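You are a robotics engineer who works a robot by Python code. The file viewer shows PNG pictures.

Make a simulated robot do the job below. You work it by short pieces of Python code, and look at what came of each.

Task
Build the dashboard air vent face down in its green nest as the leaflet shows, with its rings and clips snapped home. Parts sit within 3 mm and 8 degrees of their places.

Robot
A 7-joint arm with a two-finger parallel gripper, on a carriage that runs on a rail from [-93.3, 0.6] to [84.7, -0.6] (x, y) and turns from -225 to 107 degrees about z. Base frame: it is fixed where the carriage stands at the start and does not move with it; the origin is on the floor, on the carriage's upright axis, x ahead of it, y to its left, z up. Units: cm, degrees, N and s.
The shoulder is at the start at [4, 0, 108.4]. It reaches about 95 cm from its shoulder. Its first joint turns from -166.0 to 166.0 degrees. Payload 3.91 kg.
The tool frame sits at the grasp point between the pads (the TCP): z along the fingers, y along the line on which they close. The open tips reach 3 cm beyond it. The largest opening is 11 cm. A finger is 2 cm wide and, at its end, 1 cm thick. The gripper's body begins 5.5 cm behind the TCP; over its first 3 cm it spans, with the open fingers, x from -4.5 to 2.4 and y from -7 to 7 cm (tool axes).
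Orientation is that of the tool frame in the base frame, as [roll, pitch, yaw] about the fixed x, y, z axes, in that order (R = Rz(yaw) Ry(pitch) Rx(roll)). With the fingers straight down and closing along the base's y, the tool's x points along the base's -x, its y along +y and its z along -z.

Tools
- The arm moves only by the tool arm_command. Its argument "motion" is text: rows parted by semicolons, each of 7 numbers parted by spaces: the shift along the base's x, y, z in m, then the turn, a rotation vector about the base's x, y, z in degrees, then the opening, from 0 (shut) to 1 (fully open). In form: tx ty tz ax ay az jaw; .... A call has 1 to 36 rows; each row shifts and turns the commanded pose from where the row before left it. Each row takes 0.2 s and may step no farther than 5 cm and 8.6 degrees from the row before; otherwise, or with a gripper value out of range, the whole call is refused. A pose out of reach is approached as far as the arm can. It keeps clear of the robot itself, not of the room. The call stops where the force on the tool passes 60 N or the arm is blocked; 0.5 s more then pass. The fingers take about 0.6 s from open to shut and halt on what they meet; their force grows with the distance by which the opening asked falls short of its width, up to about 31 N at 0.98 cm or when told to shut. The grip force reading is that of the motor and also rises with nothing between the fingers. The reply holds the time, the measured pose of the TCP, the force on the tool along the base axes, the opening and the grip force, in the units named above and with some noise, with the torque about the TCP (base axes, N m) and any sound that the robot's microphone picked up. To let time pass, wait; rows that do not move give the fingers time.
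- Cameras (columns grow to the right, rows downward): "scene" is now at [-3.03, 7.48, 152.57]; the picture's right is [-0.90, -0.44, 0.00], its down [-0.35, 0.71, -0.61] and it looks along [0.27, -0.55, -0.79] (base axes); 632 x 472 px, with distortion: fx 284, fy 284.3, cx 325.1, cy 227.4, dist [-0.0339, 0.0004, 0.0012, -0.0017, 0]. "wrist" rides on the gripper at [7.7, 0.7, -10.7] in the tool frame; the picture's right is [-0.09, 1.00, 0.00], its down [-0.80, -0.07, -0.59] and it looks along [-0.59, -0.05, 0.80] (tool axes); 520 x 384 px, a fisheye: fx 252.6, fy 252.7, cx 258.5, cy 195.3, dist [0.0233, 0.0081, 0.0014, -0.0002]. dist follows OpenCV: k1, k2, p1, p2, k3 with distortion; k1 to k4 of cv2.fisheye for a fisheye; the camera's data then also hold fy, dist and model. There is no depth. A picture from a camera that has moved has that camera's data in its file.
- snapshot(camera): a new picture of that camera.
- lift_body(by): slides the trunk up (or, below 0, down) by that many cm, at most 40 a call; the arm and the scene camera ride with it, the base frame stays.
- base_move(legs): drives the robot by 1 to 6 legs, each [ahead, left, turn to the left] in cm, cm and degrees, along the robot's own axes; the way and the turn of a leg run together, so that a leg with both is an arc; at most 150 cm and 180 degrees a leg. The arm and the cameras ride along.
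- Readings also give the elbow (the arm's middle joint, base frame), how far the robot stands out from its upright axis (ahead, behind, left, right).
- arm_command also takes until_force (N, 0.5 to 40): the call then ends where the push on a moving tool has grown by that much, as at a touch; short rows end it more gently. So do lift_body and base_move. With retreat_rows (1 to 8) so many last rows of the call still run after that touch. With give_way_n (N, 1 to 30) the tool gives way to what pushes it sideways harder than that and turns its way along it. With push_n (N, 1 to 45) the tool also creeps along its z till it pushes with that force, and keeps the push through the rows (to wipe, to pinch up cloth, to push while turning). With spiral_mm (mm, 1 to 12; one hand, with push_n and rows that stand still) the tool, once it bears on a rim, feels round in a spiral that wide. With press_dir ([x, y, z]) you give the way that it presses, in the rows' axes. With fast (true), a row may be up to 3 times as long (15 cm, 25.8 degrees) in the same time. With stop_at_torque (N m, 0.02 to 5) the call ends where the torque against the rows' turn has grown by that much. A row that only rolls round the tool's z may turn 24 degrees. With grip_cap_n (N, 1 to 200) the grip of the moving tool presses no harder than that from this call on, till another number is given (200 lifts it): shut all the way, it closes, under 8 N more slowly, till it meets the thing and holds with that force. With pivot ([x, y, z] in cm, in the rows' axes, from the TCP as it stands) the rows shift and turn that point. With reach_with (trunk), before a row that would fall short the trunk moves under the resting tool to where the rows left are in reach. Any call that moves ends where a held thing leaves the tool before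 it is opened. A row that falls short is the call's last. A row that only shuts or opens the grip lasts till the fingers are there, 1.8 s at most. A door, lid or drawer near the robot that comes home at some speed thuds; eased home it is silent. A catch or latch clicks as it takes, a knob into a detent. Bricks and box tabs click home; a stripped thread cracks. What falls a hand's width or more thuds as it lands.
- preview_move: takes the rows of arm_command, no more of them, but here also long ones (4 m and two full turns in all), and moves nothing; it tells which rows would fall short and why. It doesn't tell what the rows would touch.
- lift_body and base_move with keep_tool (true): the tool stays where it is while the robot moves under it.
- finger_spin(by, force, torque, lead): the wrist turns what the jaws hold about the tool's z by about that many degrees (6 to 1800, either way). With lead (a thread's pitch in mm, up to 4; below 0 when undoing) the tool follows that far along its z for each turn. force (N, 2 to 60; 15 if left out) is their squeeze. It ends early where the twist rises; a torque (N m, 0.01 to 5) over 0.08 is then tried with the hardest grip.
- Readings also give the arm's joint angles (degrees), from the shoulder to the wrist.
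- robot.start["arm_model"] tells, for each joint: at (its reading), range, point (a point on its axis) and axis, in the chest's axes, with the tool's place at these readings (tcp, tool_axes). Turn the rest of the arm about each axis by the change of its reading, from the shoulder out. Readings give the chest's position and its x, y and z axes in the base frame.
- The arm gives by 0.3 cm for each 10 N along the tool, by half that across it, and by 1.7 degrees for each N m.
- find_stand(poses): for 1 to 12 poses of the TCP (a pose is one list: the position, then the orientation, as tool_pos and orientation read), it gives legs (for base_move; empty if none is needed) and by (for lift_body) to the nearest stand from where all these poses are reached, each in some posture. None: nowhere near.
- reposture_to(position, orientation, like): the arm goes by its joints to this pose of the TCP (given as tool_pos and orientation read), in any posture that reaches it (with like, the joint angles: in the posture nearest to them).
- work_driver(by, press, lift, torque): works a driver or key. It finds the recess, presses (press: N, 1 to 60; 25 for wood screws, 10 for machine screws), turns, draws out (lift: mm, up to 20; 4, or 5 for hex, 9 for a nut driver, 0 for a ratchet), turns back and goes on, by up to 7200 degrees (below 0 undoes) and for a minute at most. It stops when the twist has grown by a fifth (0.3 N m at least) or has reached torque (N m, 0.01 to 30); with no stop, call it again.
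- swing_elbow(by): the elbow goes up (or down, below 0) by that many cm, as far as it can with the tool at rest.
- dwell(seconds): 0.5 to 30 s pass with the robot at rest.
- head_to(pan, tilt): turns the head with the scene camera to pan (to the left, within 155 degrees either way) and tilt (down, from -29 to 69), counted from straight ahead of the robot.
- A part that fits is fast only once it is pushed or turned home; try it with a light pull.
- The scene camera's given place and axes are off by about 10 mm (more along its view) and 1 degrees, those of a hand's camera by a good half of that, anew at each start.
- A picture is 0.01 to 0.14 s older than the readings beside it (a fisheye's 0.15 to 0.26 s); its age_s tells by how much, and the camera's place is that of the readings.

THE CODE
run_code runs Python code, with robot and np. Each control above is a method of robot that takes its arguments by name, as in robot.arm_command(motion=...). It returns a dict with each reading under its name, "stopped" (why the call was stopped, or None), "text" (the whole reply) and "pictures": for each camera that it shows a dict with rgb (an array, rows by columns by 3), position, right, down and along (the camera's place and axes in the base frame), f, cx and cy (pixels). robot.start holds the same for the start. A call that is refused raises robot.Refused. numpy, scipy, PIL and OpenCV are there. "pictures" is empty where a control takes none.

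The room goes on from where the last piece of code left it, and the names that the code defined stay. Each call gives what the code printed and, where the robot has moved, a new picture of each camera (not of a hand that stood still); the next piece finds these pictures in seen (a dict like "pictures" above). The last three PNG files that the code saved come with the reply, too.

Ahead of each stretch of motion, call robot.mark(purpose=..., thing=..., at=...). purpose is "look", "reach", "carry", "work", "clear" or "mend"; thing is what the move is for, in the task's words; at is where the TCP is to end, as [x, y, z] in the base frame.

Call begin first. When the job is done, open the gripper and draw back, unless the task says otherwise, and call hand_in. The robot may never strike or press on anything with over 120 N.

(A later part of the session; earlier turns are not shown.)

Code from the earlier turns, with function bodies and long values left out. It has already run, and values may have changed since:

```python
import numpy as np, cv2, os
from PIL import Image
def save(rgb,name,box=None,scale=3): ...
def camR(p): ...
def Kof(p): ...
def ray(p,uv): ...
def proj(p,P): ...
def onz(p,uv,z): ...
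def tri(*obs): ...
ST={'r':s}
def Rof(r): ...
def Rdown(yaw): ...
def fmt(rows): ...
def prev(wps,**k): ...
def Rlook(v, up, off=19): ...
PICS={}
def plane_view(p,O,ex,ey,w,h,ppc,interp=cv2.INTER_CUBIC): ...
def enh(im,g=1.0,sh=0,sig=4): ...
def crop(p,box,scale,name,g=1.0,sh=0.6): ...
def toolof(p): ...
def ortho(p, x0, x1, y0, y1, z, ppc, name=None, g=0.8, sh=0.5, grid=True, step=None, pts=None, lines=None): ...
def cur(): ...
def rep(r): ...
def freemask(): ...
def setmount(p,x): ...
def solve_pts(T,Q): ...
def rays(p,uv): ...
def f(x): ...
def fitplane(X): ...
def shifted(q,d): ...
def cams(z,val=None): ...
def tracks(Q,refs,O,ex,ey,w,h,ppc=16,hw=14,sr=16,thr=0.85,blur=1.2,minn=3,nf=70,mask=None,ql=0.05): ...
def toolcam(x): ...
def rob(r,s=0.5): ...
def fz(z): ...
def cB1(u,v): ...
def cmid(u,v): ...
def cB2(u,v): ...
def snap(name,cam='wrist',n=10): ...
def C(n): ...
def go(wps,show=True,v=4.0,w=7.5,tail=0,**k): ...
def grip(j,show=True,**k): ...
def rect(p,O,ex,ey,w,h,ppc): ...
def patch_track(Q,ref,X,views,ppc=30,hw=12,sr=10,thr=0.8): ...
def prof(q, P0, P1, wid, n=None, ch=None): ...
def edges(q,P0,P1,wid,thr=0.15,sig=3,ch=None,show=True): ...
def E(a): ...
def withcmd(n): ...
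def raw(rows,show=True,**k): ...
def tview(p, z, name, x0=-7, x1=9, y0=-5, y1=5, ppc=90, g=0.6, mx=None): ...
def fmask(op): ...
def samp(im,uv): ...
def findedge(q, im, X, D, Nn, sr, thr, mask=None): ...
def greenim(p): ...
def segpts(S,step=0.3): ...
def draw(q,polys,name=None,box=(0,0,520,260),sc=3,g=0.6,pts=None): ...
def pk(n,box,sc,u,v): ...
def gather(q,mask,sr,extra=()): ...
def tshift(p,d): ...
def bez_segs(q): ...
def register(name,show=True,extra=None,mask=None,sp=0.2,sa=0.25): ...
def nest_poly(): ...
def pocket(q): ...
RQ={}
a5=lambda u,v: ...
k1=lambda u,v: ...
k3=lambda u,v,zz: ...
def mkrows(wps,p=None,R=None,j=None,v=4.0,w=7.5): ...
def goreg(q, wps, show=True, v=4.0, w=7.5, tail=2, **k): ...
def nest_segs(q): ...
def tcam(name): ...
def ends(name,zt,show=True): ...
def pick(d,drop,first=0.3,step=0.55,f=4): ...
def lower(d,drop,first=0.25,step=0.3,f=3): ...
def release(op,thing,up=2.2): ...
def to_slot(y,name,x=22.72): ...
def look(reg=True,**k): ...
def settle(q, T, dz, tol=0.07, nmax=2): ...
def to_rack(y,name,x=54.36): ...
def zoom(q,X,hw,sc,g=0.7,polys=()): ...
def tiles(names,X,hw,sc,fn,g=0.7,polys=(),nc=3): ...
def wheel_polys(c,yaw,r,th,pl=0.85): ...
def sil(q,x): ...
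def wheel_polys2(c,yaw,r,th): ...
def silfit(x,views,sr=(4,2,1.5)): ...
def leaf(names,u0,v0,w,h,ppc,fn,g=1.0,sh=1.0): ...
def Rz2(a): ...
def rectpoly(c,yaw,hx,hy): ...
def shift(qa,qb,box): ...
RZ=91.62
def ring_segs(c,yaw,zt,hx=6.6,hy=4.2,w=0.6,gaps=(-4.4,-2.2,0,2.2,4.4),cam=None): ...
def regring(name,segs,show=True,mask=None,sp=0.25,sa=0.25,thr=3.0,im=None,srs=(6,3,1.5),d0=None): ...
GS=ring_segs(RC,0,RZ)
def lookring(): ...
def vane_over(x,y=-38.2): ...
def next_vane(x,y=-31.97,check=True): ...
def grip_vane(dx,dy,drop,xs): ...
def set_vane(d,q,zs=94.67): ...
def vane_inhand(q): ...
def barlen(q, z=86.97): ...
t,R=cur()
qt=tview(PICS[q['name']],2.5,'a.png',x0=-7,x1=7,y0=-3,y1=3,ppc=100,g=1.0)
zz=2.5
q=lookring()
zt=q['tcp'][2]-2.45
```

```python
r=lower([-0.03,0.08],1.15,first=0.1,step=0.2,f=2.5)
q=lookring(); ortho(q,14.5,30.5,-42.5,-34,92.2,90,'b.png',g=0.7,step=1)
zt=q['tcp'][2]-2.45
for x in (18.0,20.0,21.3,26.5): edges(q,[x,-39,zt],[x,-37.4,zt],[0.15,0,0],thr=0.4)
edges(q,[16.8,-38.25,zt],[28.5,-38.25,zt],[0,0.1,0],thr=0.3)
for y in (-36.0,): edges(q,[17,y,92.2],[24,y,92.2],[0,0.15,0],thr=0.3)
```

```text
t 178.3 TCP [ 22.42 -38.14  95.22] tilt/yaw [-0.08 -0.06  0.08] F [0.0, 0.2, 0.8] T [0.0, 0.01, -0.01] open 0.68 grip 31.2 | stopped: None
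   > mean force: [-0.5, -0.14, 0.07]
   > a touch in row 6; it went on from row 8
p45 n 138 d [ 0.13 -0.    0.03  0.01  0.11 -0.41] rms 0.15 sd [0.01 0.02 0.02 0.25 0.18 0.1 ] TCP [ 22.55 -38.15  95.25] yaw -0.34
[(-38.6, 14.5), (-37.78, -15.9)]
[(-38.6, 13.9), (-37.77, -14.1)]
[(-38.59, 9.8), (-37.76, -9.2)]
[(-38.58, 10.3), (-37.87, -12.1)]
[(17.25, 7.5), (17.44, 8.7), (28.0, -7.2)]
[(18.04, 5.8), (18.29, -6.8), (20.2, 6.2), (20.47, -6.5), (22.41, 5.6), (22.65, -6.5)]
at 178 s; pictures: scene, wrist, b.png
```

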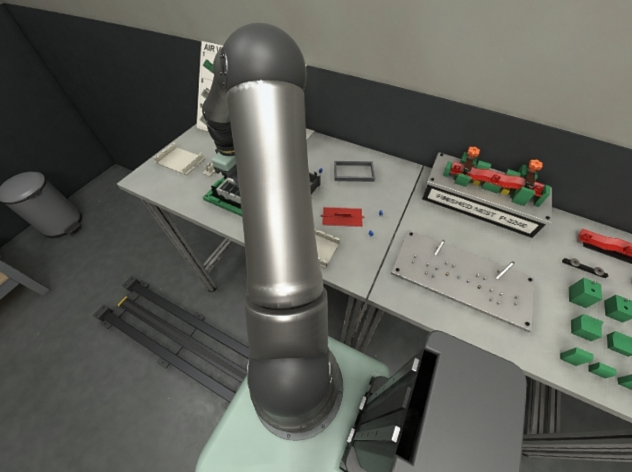

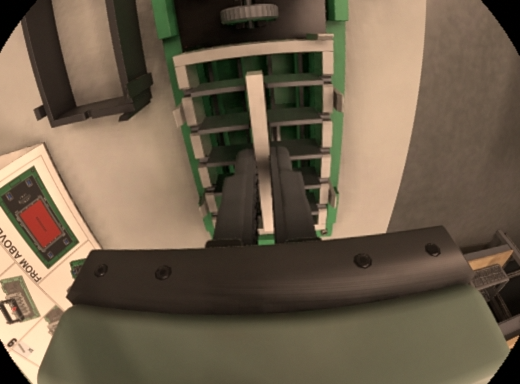

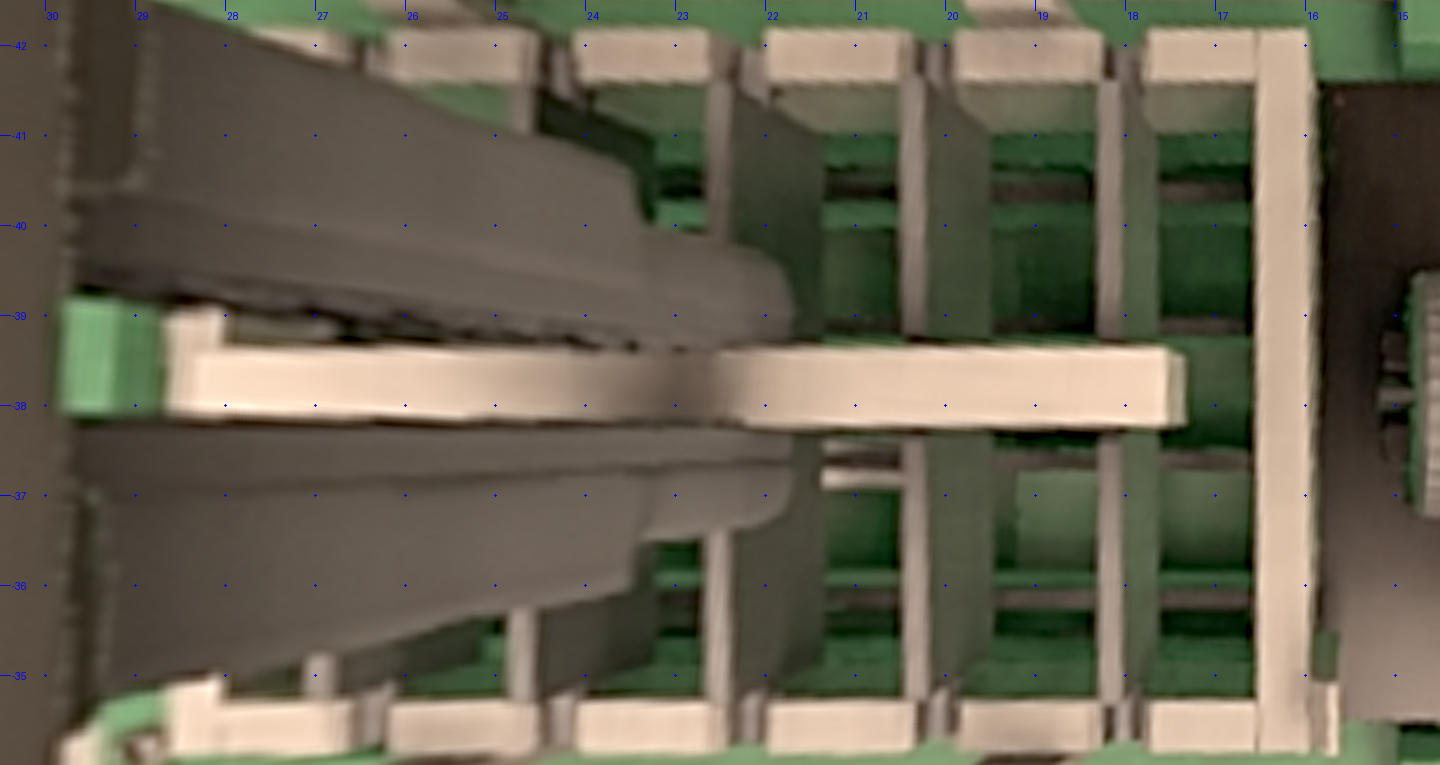

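```python
release(1.6,'link bar')
t,R=cur(); go([(t+[0,0,2.4],None,None,1.2)],tail=2)
q=lookring(); ortho(q,14.5,30.5,-42.5,-34,92.4,90,'b.png',g=0.9,step=1)
zt=92.4
for x in (18.0,20.0,21.3,26.5): edges(q,[x,-39,zt],[x,-37.4,zt],[0.15,0,0],thr=0.4)
edges(q,[16.8,-38.25,zt],[28.5,-38.25,zt],[0,0.1,0],thr=0.2,sig=2)
for y in (-36.0,): edges(q,[17,y,92.2],[24,y,92.2],[0,0.15,0],thr=0.3)
```

```text
t 179.8 TCP [ 22.46 -37.91  97.48] tilt/yaw [-0.16 -0.02  0.03] F [0.8, -0.6, 0.2] T [0.01, 0.0, 0.0] open 1.58 grip 0.1 | stopped: None
   > mean force: [-0.27, 0.22, -0.05]
p46 n 143 d [ 0.06 -0.19  0.14 -0.03  0.17 -0.34] rms 0.23 sd [0.02 0.03 0.02 0.25 0.17 0.12] TCP [ 22.53 -38.1   97.62] yaw -0.30
[(-38.61, 14.3), (-37.77, -14.2)]
[(-38.58, 12.2), (-37.74, -12.4)]
[(-38.56, 11.5), (-37.75, -11.7), (-37.45, -4.8)]
[(-38.54, 11.8), (-37.68, -12.7)]
[(17.32, 7.6), (17.5, 9.1), (27.85, -4.6), (28.01, 3.6), (28.47, -7.3)]
[(17.69, 2.7), (18.06, 5.5), (18.3, -7.5), (20.22, 6.1), (20.46, -8.3), (22.41, 6.6), (22.67, -5.9)]
at 180 s; pictures: scene, wrist, b.png
```

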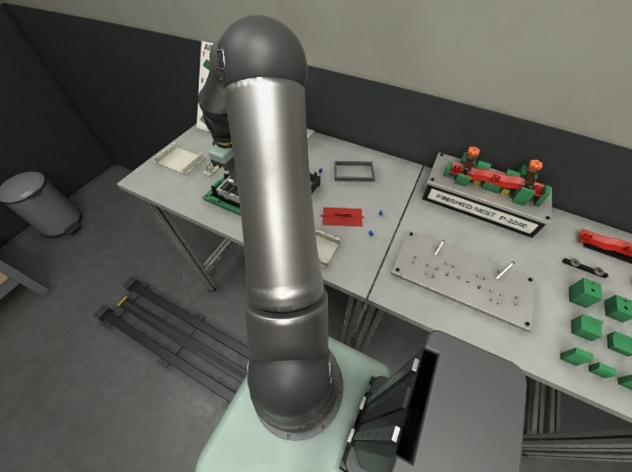

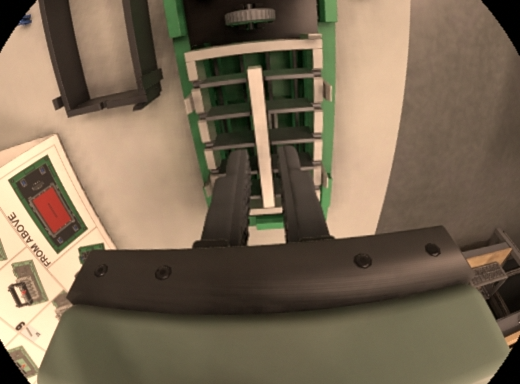

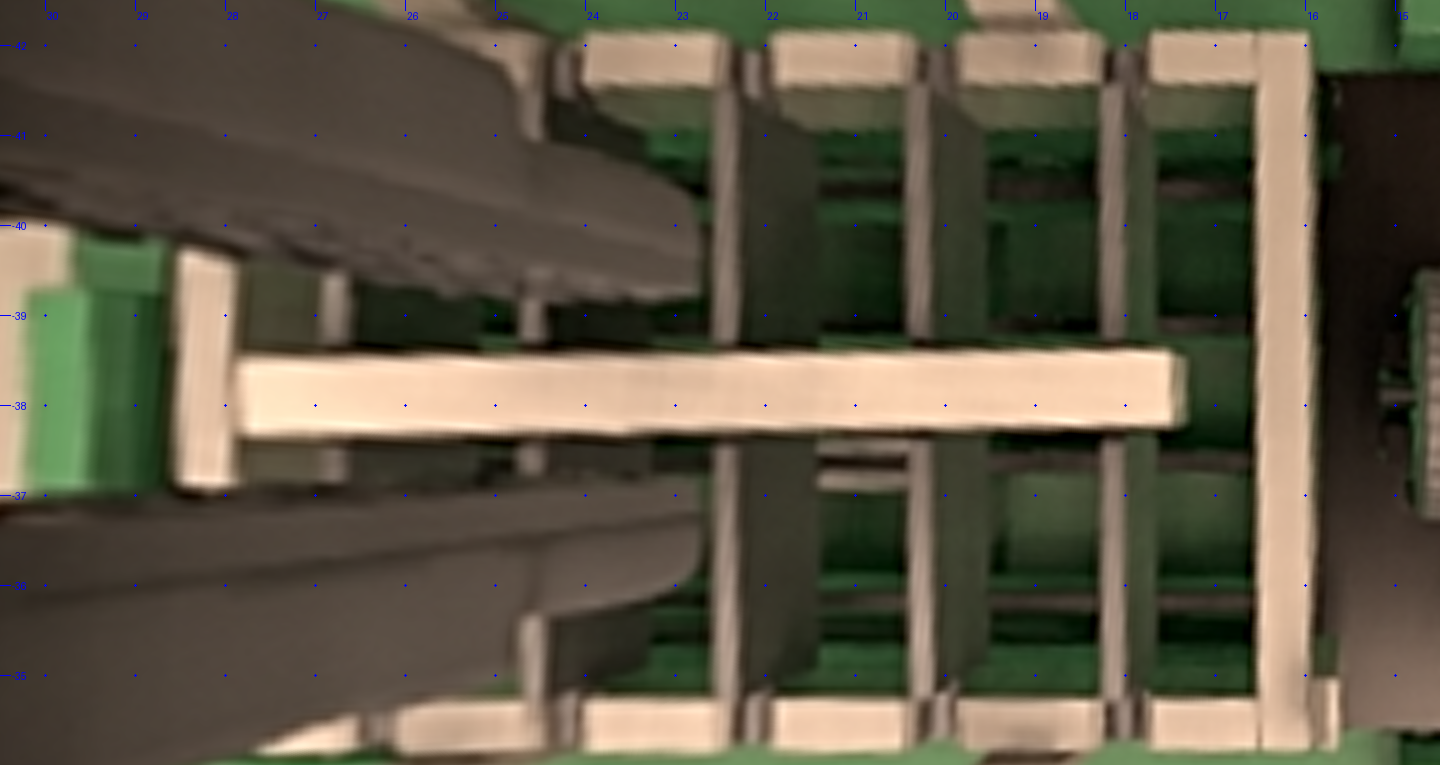

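```python
leaf(['L2','L1'],22,10,17,9.5,90,'a.png',0.8)
pt=tiles(['p46','p43','p42','p41','p10','mid'],[14,-50.5,88],80,3,'b.png',g=0.55)
leaf(['L3','L2'],0,18.5,24,9.5,66,'c.png',0.8)
```

```text
at 180 s; pictures: a.png, b.png, c.png
```

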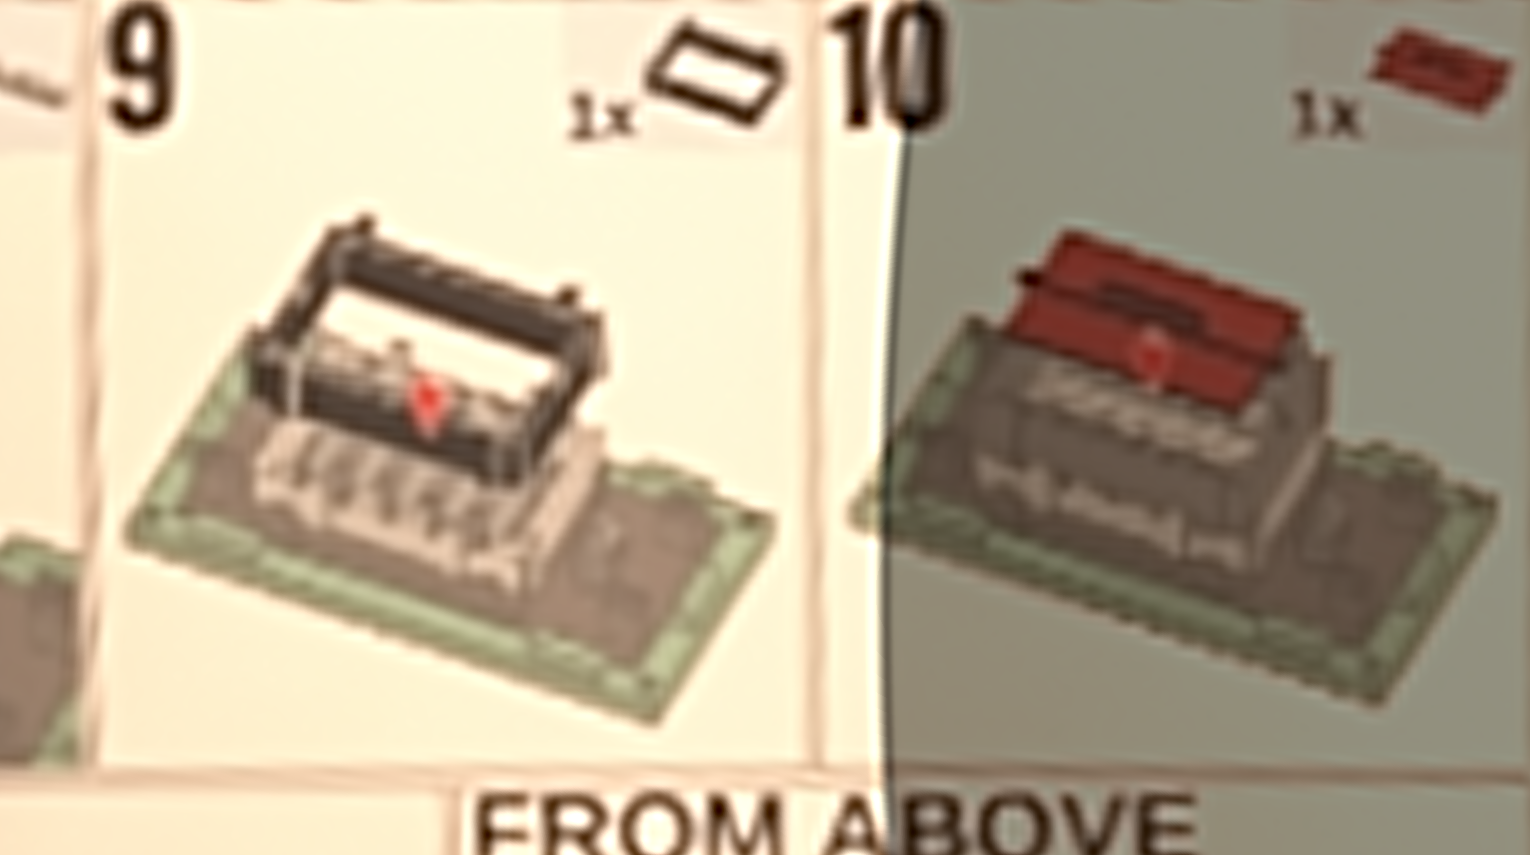

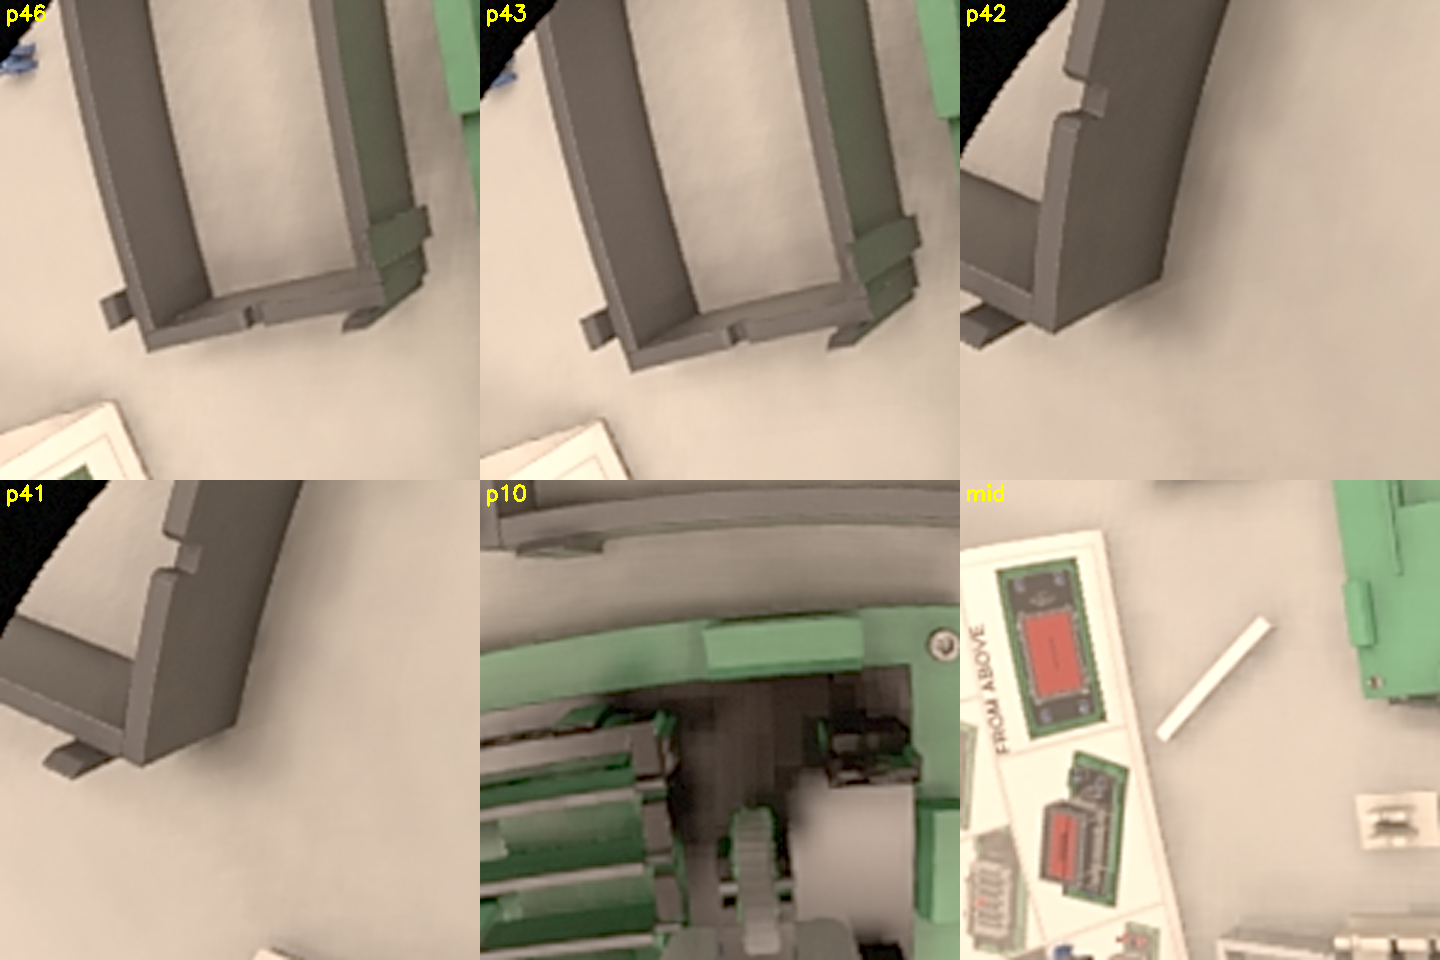

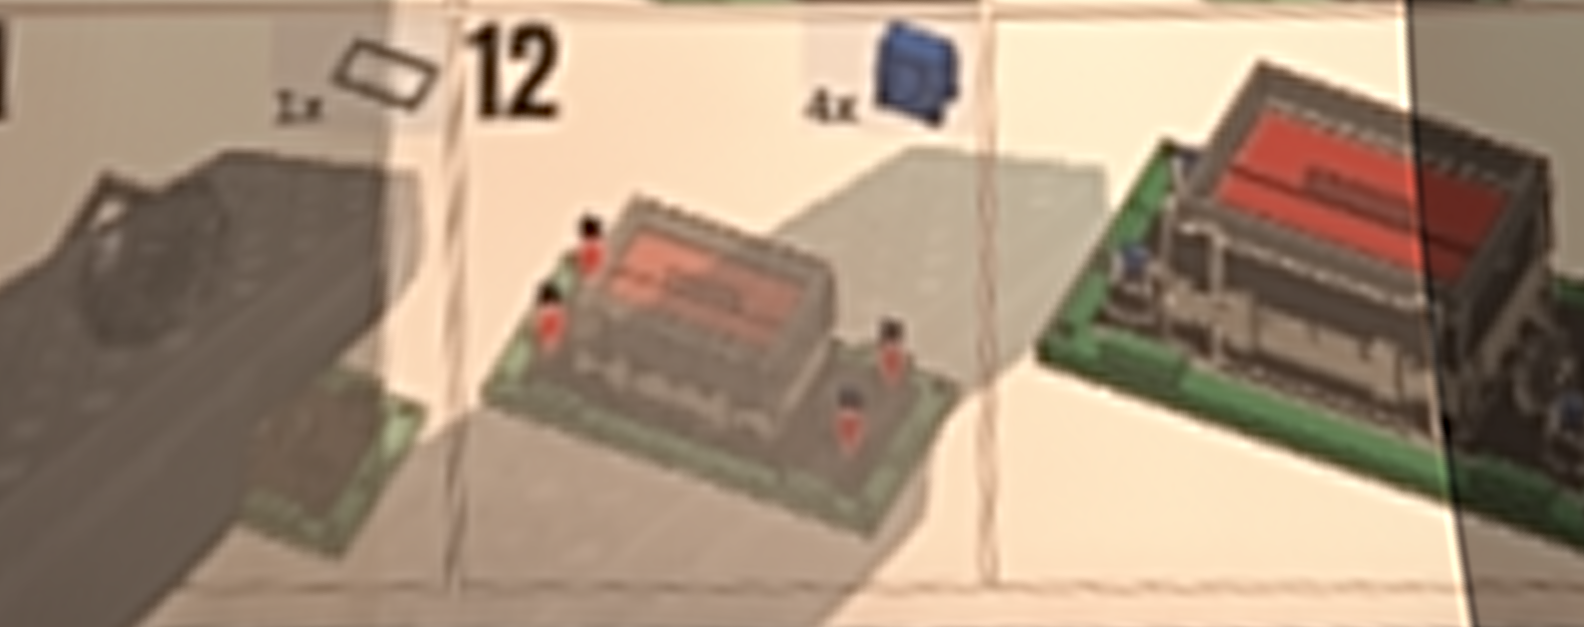

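```python
print(tri(pt('p46',149,351),pt('p43',634,371),pt('p42',1055,332),pt('p41',143,766)))
for n,a,b in [('p42',(1055,332),(1162,279)),('p41',(143,766),(237,724))]:
    for z in (85.8,85.95):
        B=onz(*pt(n,*b),z); p,uv=pt(n,*a); d=ray(p,uv); s=np.dot((B-p['position'])[:2],d[:2])/np.dot(d[:2],d[:2]); print(n,B,p['position']+s*d)
ortho(RQ['p46'],4,22,-58,-43,88.8,70,'a.png',g=0.55,step=1)
ortho(RQ['p40'],4,22,-52,-42,88.8,70,'b.png',g=0.55,step=1)
```

```text
(array([ 18.72, -54.92,  89.4 ]), [array([-0.7,  0.2]), array([-0.9,  0.2]), array([-0. , -1.7]), array([ 1.6, -0.5])])
p42 [ 18.52 -55.23  85.8 ] [ 18.49 -55.19  89.16]
p42 [ 18.63 -55.15  85.95] [ 18.6  -55.11  89.27]
p41 [ 18.43 -55.13  85.8 ] [ 18.42 -55.12  89.19]
p41 [ 18.53 -55.06  85.95] [ 18.52 -55.05  89.3 ]
at 180 s; pictures: a.png, b.png
```

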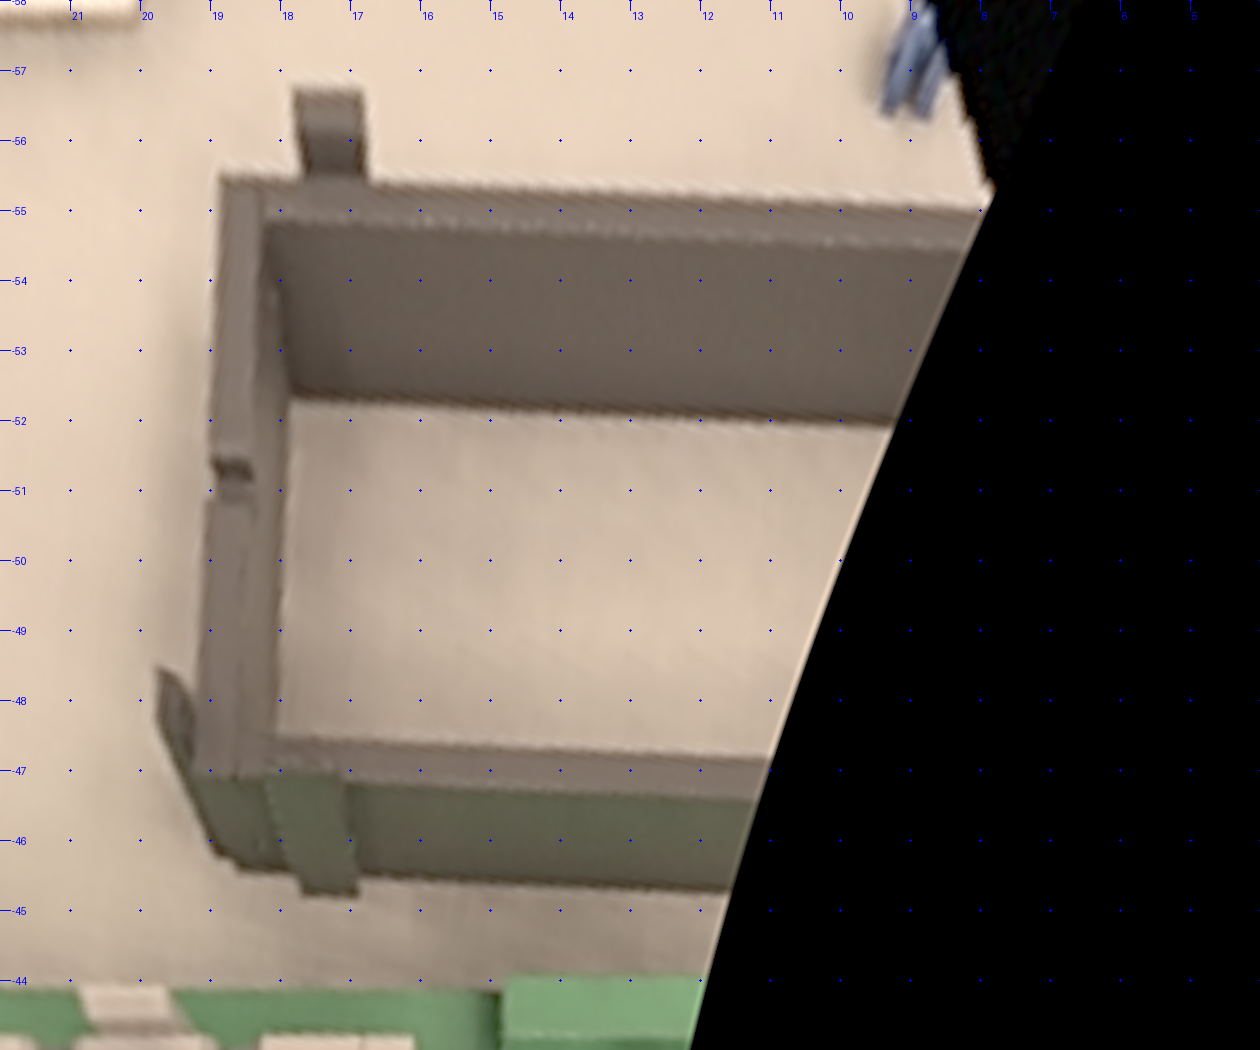

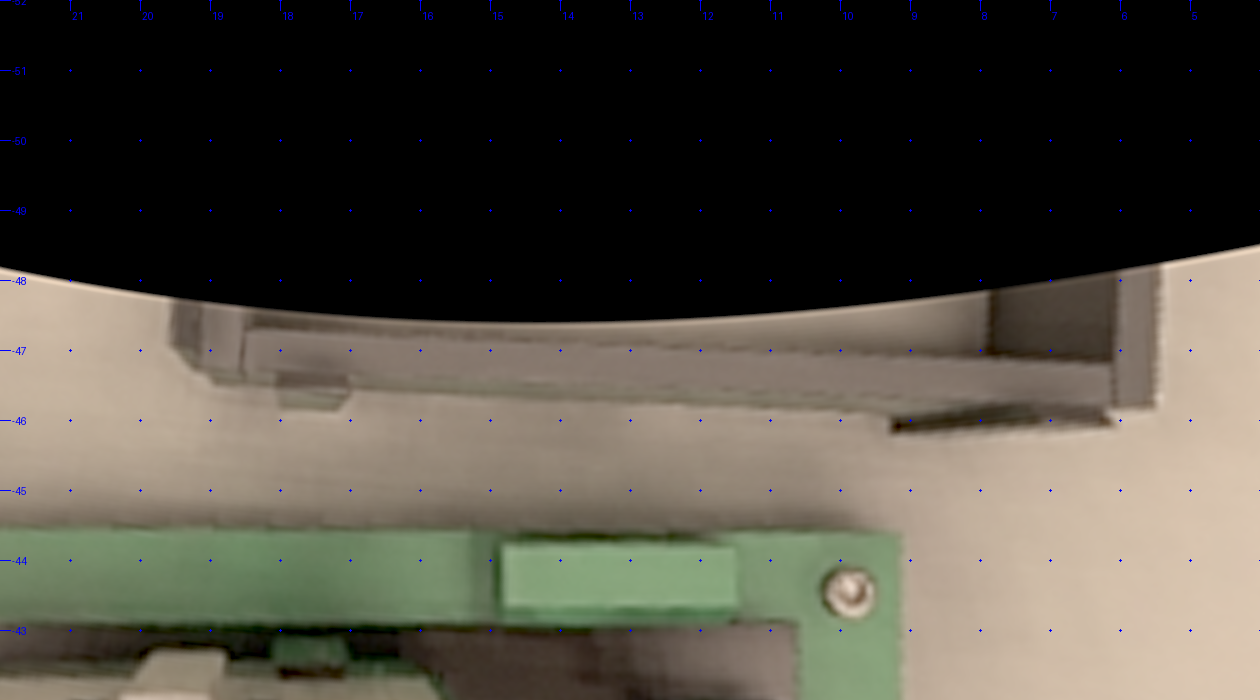

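```python
KC=np.array([12.25,-50.4]); KY=-2.0
robot.mark(purpose='reach',thing='black ring',at=[KC[0],KC[1],91.1])
go([([15.0,-47,98.0],Rdown(KY),9.7/11),([KC[0],KC[1],95.0],None,None),([KC[0],KC[1],93.0],None,None,0.7)],tail=2)
q=look(reg=False); zz=q['tcp'][2]-89.35
qt=tview(PICS[q['name']],zz,'a.png',x0=-8,x1=9,y0=-6,y1=6,ppc=80,g=0.55); print(zz)
for x in (-4,-2,): edges(qt,[x,-5,-zz],[x,5,-zz],[0.2,0,0],thr=0.15)
for y in (-2,2): edges(qt,[-7.5,y,-zz],[7.5,y,-zz],[0,0.2,0],thr=0.15)
```

```text
t 181.9 TCP [ 12.08 -50.54  93.11] tilt/yaw [-0.03 -0.1  -1.8 ] F [-0.1, 0.4, 0.0] T [-0.03, -0.01, 0.0] open 9.69 grip 0.0 | stopped: None
   > mean force: [0.36, 0.08, -0.28]
3.7643617613921236
[(-4.11, -2.9), (-2.77, 4.2), (2.09, -0.8), (2.39, -0.8), (2.59, -1.0), (3.66, 4.0), (4.23, 3.2), (4.74, -3.1)]
[(-4.12, -3.8), (-2.79, 4.4), (2.21, -0.9), (2.7, -1.1), (3.68, 1.4), (4.22, 3.1), (4.7, -1.4)]
[(-6.63, -2.3), (-6.49, -1.8), (-5.91, -2.0), (-5.18, 0.9), (-5.05, 0.9), (3.45, -1.7), (6.05, 2.6), (6.61, 5.6)]
[(-6.6, -3.4), (-6.48, -1.1), (-6.4, 1.3), (-5.89, -3.0), (3.54, -2.5), (6.08, 2.4), (6.69, 5.8)]
at 182 s; pictures: scene, wrist, a.png
```

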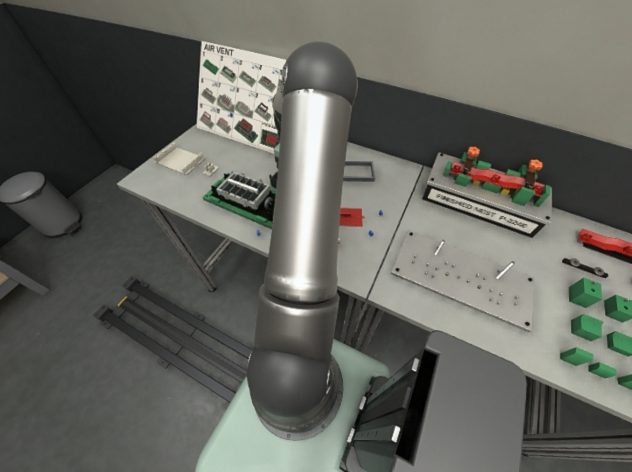

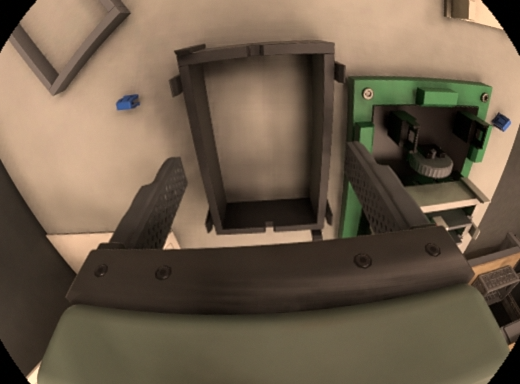

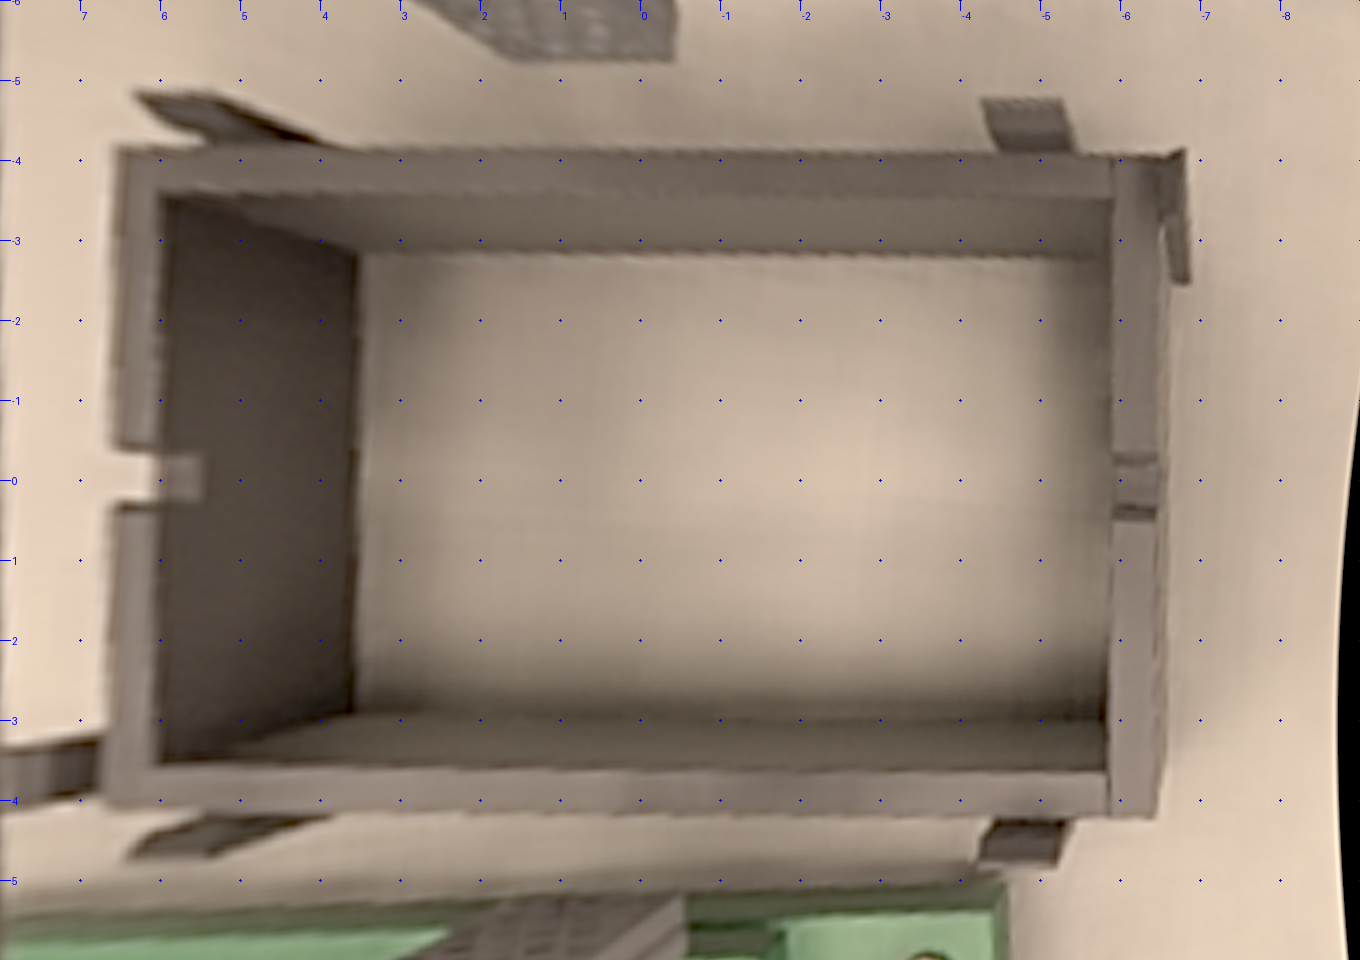

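```python
r=pick([0.1,0.07,-0.8],2.15,step=0.65,f=4)
q=look(reg=False); zz=1.7
qt=tview(PICS[q['name']],zz,'a.png',x0=-8,x1=9,y0=-6,y1=6,ppc=80,g=0.55); print(zz)
for x in (-4,-2,): edges(qt,[x,-5,-zz],[x,5,-zz],[0.2,0,0],thr=0.15)
for y in (-2,2): edges(qt,[-7.5,y,-zz],[7.5,y,-zz],[0,0.2,0],thr=0.15)
```

```text
t 183.3 TCP [ 12.27 -50.47  90.91] tilt/yaw [-0.05 -0.04 -2.6 ] F [1.0, -0.8, 0.5] T [-0.02, -0.03, 0.03] open 9.69 grip 0.0 | stopped: None
t 184.2 TCP [ 12.27 -50.45  90.91] tilt/yaw [-0.07 -0.04 -2.6 ] F [-0.2, -0.4, -0.8] T [0.01, 0.0, 0.02] open 8.32 grip 30.8 | stopped: None
   > mean force: [0.26, -0.11, 0.23]
1.7
[(-4.28, -3.2), (-2.77, 4.4), (1.99, -0.9), (2.26, -1.1), (2.48, -0.9), (2.66, -0.9), (3.63, 4.4), (4.21, 1.8), (4.57, -1.6), (4.65, -1.6), (4.85, -1.4)]
[(-4.27, -3.6), (-2.77, 5.1), (1.96, -0.8), (2.13, -1.0), (2.32, -1.0), (2.62, -1.0), (3.66, 1.5), (4.21, 2.9), (4.58, -1.2), (4.95, -1.7)]
[(-7.21, -0.6), (-7.0, -0.5), (-6.84, -0.6), (-6.74, -1.7), (-6.59, -2.4), (-6.0, -2.9), (-5.42, 0.8), (-5.16, 0.6), (-5.03, 0.7), (-4.94, 0.6), (3.19, -2.6), (5.7, 2.2), (5.85, -0.8)]
[(-6.75, -3.1), (-6.57, 1.1), (-6.04, -4.6), (3.16, -3.0), (5.7, 1.1)]
at 184 s; pictures: scene, wrist, a.png
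```

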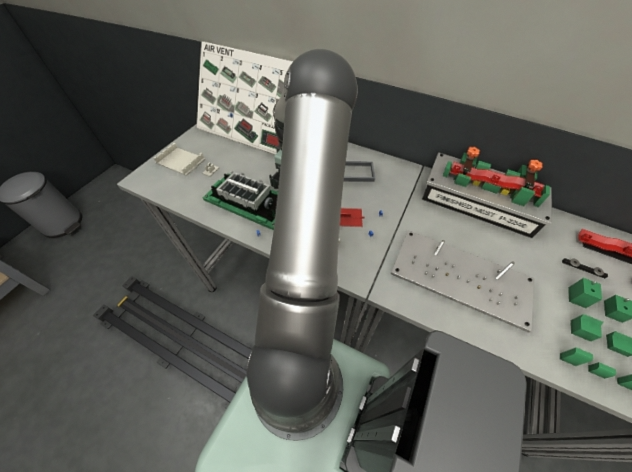

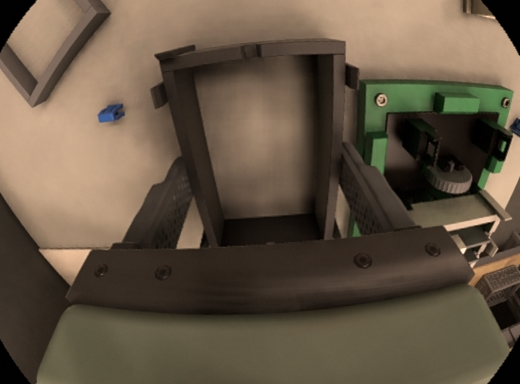

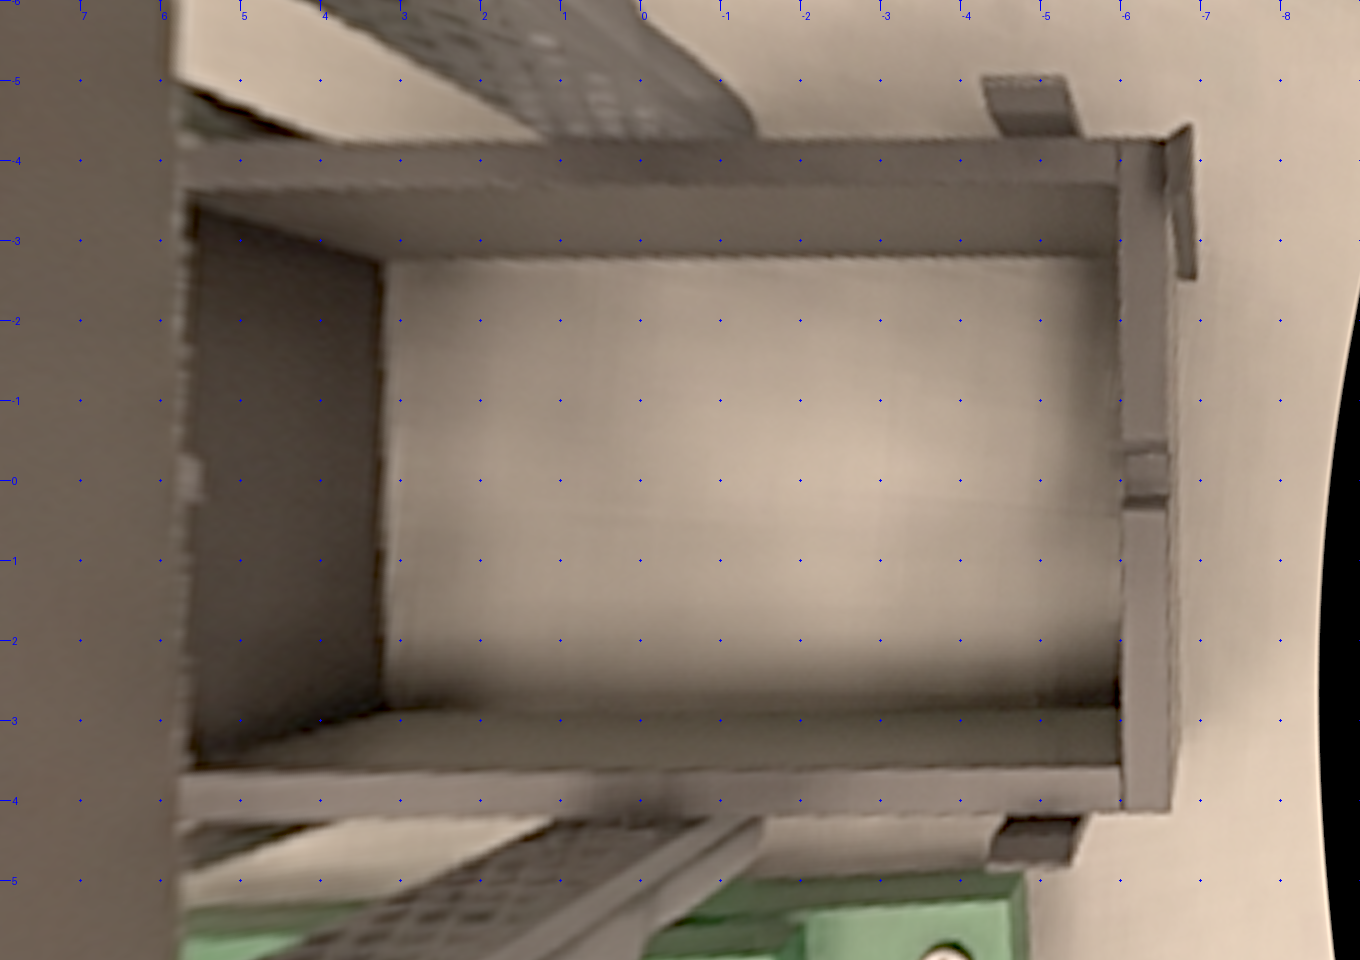

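```python
for n in ('p44','p45','p46'):
    a=register(n); print('  ring-reg',RQ[n]['tcp'],RQ[n]['d'])
def boxmask(boxes,dil=5):
    # boxes in tool-view coordinates: (x0,x1,y0,y1,ztop,zbot) with z = tool z
    qt=tcam('p46'); m=np.zeros((384,520),np.uint8)
    for x0,x1,y0,y1,za,zb in boxes:
        nx=max(1,int((x1-x0)/1.0)); ny=max(1,int((y1-y0)/1.0))
        xs=np.linspace(x0,x1,nx+1); ys=np.linspace(y0,y1,ny+1)
        for i in range(nx):
            for j in range(ny):
                P=np.array([[x,y,-z] for x in xs[i:i+2] for y in ys[j:j+2] for z in (za,zb)])
                cv2.fillConvexPoly(m,cv2.convexHull(np.round(proj(qt,P)).astype(np.int32)),1)
    return cv2.dilate(m,np.ones((dil,dil),np.uint8))
robot.mark(purpose='carry',thing='black ring',at=[22.56,-38.13,96.6])
t,R=cur()
go([(t+[0,0,2.5],None,None,2.5),(t+[0.6,0.6,7.8],None,None),([17,-44.5,100.2],Rdown(-0.5),None),([22.45,-38.1,100.3],Rdown(0),None),([22.45,-38.05,99.0],None,None,0.65)],tail=2)
q=look(reg=False); qk=q['name']
```

```text
p44 n 75 d [ 0.   -0.09  0.16 -0.03 -0.03 -0.18] rms 0.09 sd [0.2  0.05 0.03 0.24 0.21 0.11] TCP [ 22.4  -38.22  95.98]
  ring-reg [ 22.55 -38.24  95.97] [ 0.15 -0.11  0.16 -0.    0.11 -0.46]
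p45 n 73 d [-0.    0.    0.02  0.   -0.02 -0.15] rms 0.09 sd [0.2  0.04 0.02 0.24 0.2  0.11] TCP [ 22.42 -38.14  95.24]
  ring-reg [ 22.55 -38.15  95.25] [ 0.13 -0.    0.03  0.01  0.11 -0.41]
p46 n 76 d [ 0.   -0.17  0.18 -0.06 -0.02 -0.09] rms 0.11 sd [0.2  0.05 0.03 0.24 0.22 0.12] TCP [ 22.46 -38.08  97.66]
  ring-reg [ 22.53 -38.1   97.62] [ 0.06 -0.19  0.14 -0.03  0.17 -0.34]
t 186.9 TCP [ 22.37 -38.12  99.09] tilt/yaw [0.29 0.16 0.06] F [-0.2, 0.8, -1.5] T [-0.01, -0.01, -0.03] open 8.32 grip 30.8 | stopped: None
   > mean force: [0.02, -0.1, -0.83]
at 187 s; pictures: scene, wrist
```

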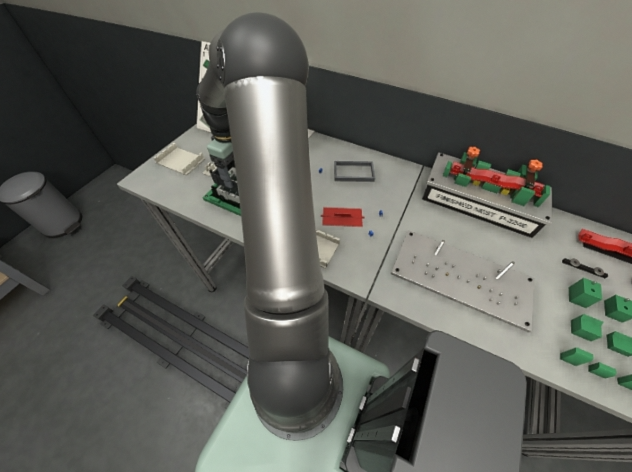

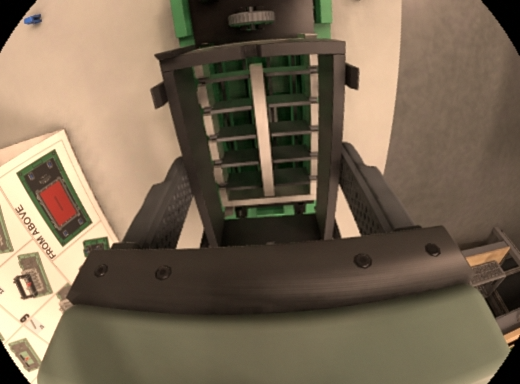

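```python
def ringmask(op,zt,zb,cx=0,cy=0,hooks=True):
    B=[(cx-6.6,cx+6.6,cy-4.2,cy-3.6,zt,zb),(cx-6.6,cx+6.6,cy+3.6,cy+4.2,zt,zb),(cx-6.6,cx-6.0,cy-4.2,cy+4.2,zt,zb),(cx+6.0,cx+6.6,cy-4.2,cy+4.2,zt,zb)]
    if hooks: B+=[(cx+sx*5.1-0.5,cx+sx*5.1+0.5,cy+min(sy*4.2,sy*4.7),cy+max(sy*4.2,sy*4.7),zt-1.2,zb) for sx in(-1,1) for sy in (-1,1)]+[(cx-6.95,cx-6.6,cy-4.2,cy-3.1,zt-1,zb)]
    m=fmask(op); m[boxmask(B)>0]=0; return m
VS=[]
for x in (18.17,20.34,22.54,24.75,26.95):
    for a,b in ((-41.2,-39.0),(-37.4,-35.2)):
        VS+=[(np.array([x-0.125,a,92.2]),np.array([x-0.125,b,92.2]),np.array([1.,0,0])),(np.array([x+0.125,a,92.2]),np.array([x+0.125,b,92.2]),np.array([-1.,0,0]))]
def withnest(name,mask,segs,**k):
    p=PICS[name]; g=p['fl'].mean(2).astype(np.float32)
    q=register(name,extra=lambda q:[(segs,g,3.0)],mask=mask,**k); q['name']=name; RQ[name]=q; ST['q']=q
    print('   yaw %.2f'%(q['R']*Rdown(0).inv()).as_euler('xyz',degrees=True)[2],(q['R']*Rdown(0).inv()).as_euler('xyz',degrees=True)[:2]); return q
KM=ringmask(8.32,1.62,4.95,0.02,-0.04)
q=regring(qk,GS+VS,mask=KM,srs=(4,2,1.5))
def showreg(q,mask,fn,box=(120,0,400,260),sc=4,g=0.6):
    x0,y0,x1,y1=box; im=q['fl'][y0:y1,x0:x1].copy(); 
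    im=enh(cv2.resize(im,None,fx=sc,fy=sc,interpolation=cv2.INTER_CUBIC),g,0.5,sc).copy()
    cs,_=cv2.findContours(cv2.resize(mask[y0:y1,x0:x1],None,fx=sc,fy=sc,interpolation=cv2.INTER_NEAREST),cv2.RETR_LIST,cv2.CHAIN_APPROX_SIMPLE); cv2.drawContours(im,cs,-1,(255,255,0),1)
    for u,v in q['uv']: cv2.circle(im,(int((u-x0+.5)*sc),int((v-y0+.5)*sc)),2,(255,0,0),-1)
    Image.fromarray(im).save(fn)
showreg(q,KM,'a.png')
ortho(q,13.5,31.5,-44,-32,RZ,75,'b.png',g=0.6,step=1)
qt=tcam(qk); zz=1.62
for x in (-4,-2,): edges(qt,[x,-5,-zz],[x,5,-zz],[0.2,0,0],thr=0.15)
for y in (-2,2): edges(qt,[-7.5,y,-zz],[7.5,y,-zz],[0,0.2,0],thr=0.15)
```

```text
p49 n 272 d [ 0.14 -0.11  0.04 -0.    0.24 -0.37] rms 0.23 sd [0.02 0.03 0.03 0.21 0.17 0.11] TCP [ 22.51 -38.23  99.13] yaw -0.31
[(-4.24, -9.5), (-2.66, 4.5), (-2.26, -3.5), (-0.18, 13.6), (0.39, -12.9), (2.49, 4.6), (2.87, -8.0), (3.6, 4.2), (4.17, 9.8)]
[(-4.23, -9.3), (-2.67, 8.5), (-2.26, -4.7), (-0.15, 13.8), (0.43, -15.2), (2.52, 9.3), (2.88, -10.2), (4.18, 11.5)]
[(-6.99, 2.1), (-6.9, -2.5), (-6.77, 7.2), (-6.66, -1.7), (-3.77, 6.4), (-3.59, -5.2), (-2.27, 5.9), (-2.11, -5.4), (-0.77, 5.5), (-0.58, -4.0), (0.77, 1.6), (1.67, 4.8), (2.11, -4.7), (3.13, -4.1), (5.61, 2.1)]
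[(-6.96, -2.3), (-6.8, 4.0), (-6.71, -2.6), (-6.6, 2.0), (-6.04, -5.2), (-5.54, 3.2), (-5.29, 1.8), (-5.14, -4.7), (-3.82, 4.6), (-3.64, -5.5), (-2.3, 3.8), (-2.14, -5.5), (-0.8, 4.4), (-0.62, -5.2), (1.64, 8.6), (2.09, -8.5), (2.34, 1.5)]
at 187 s; pictures: a.png, b.png
```

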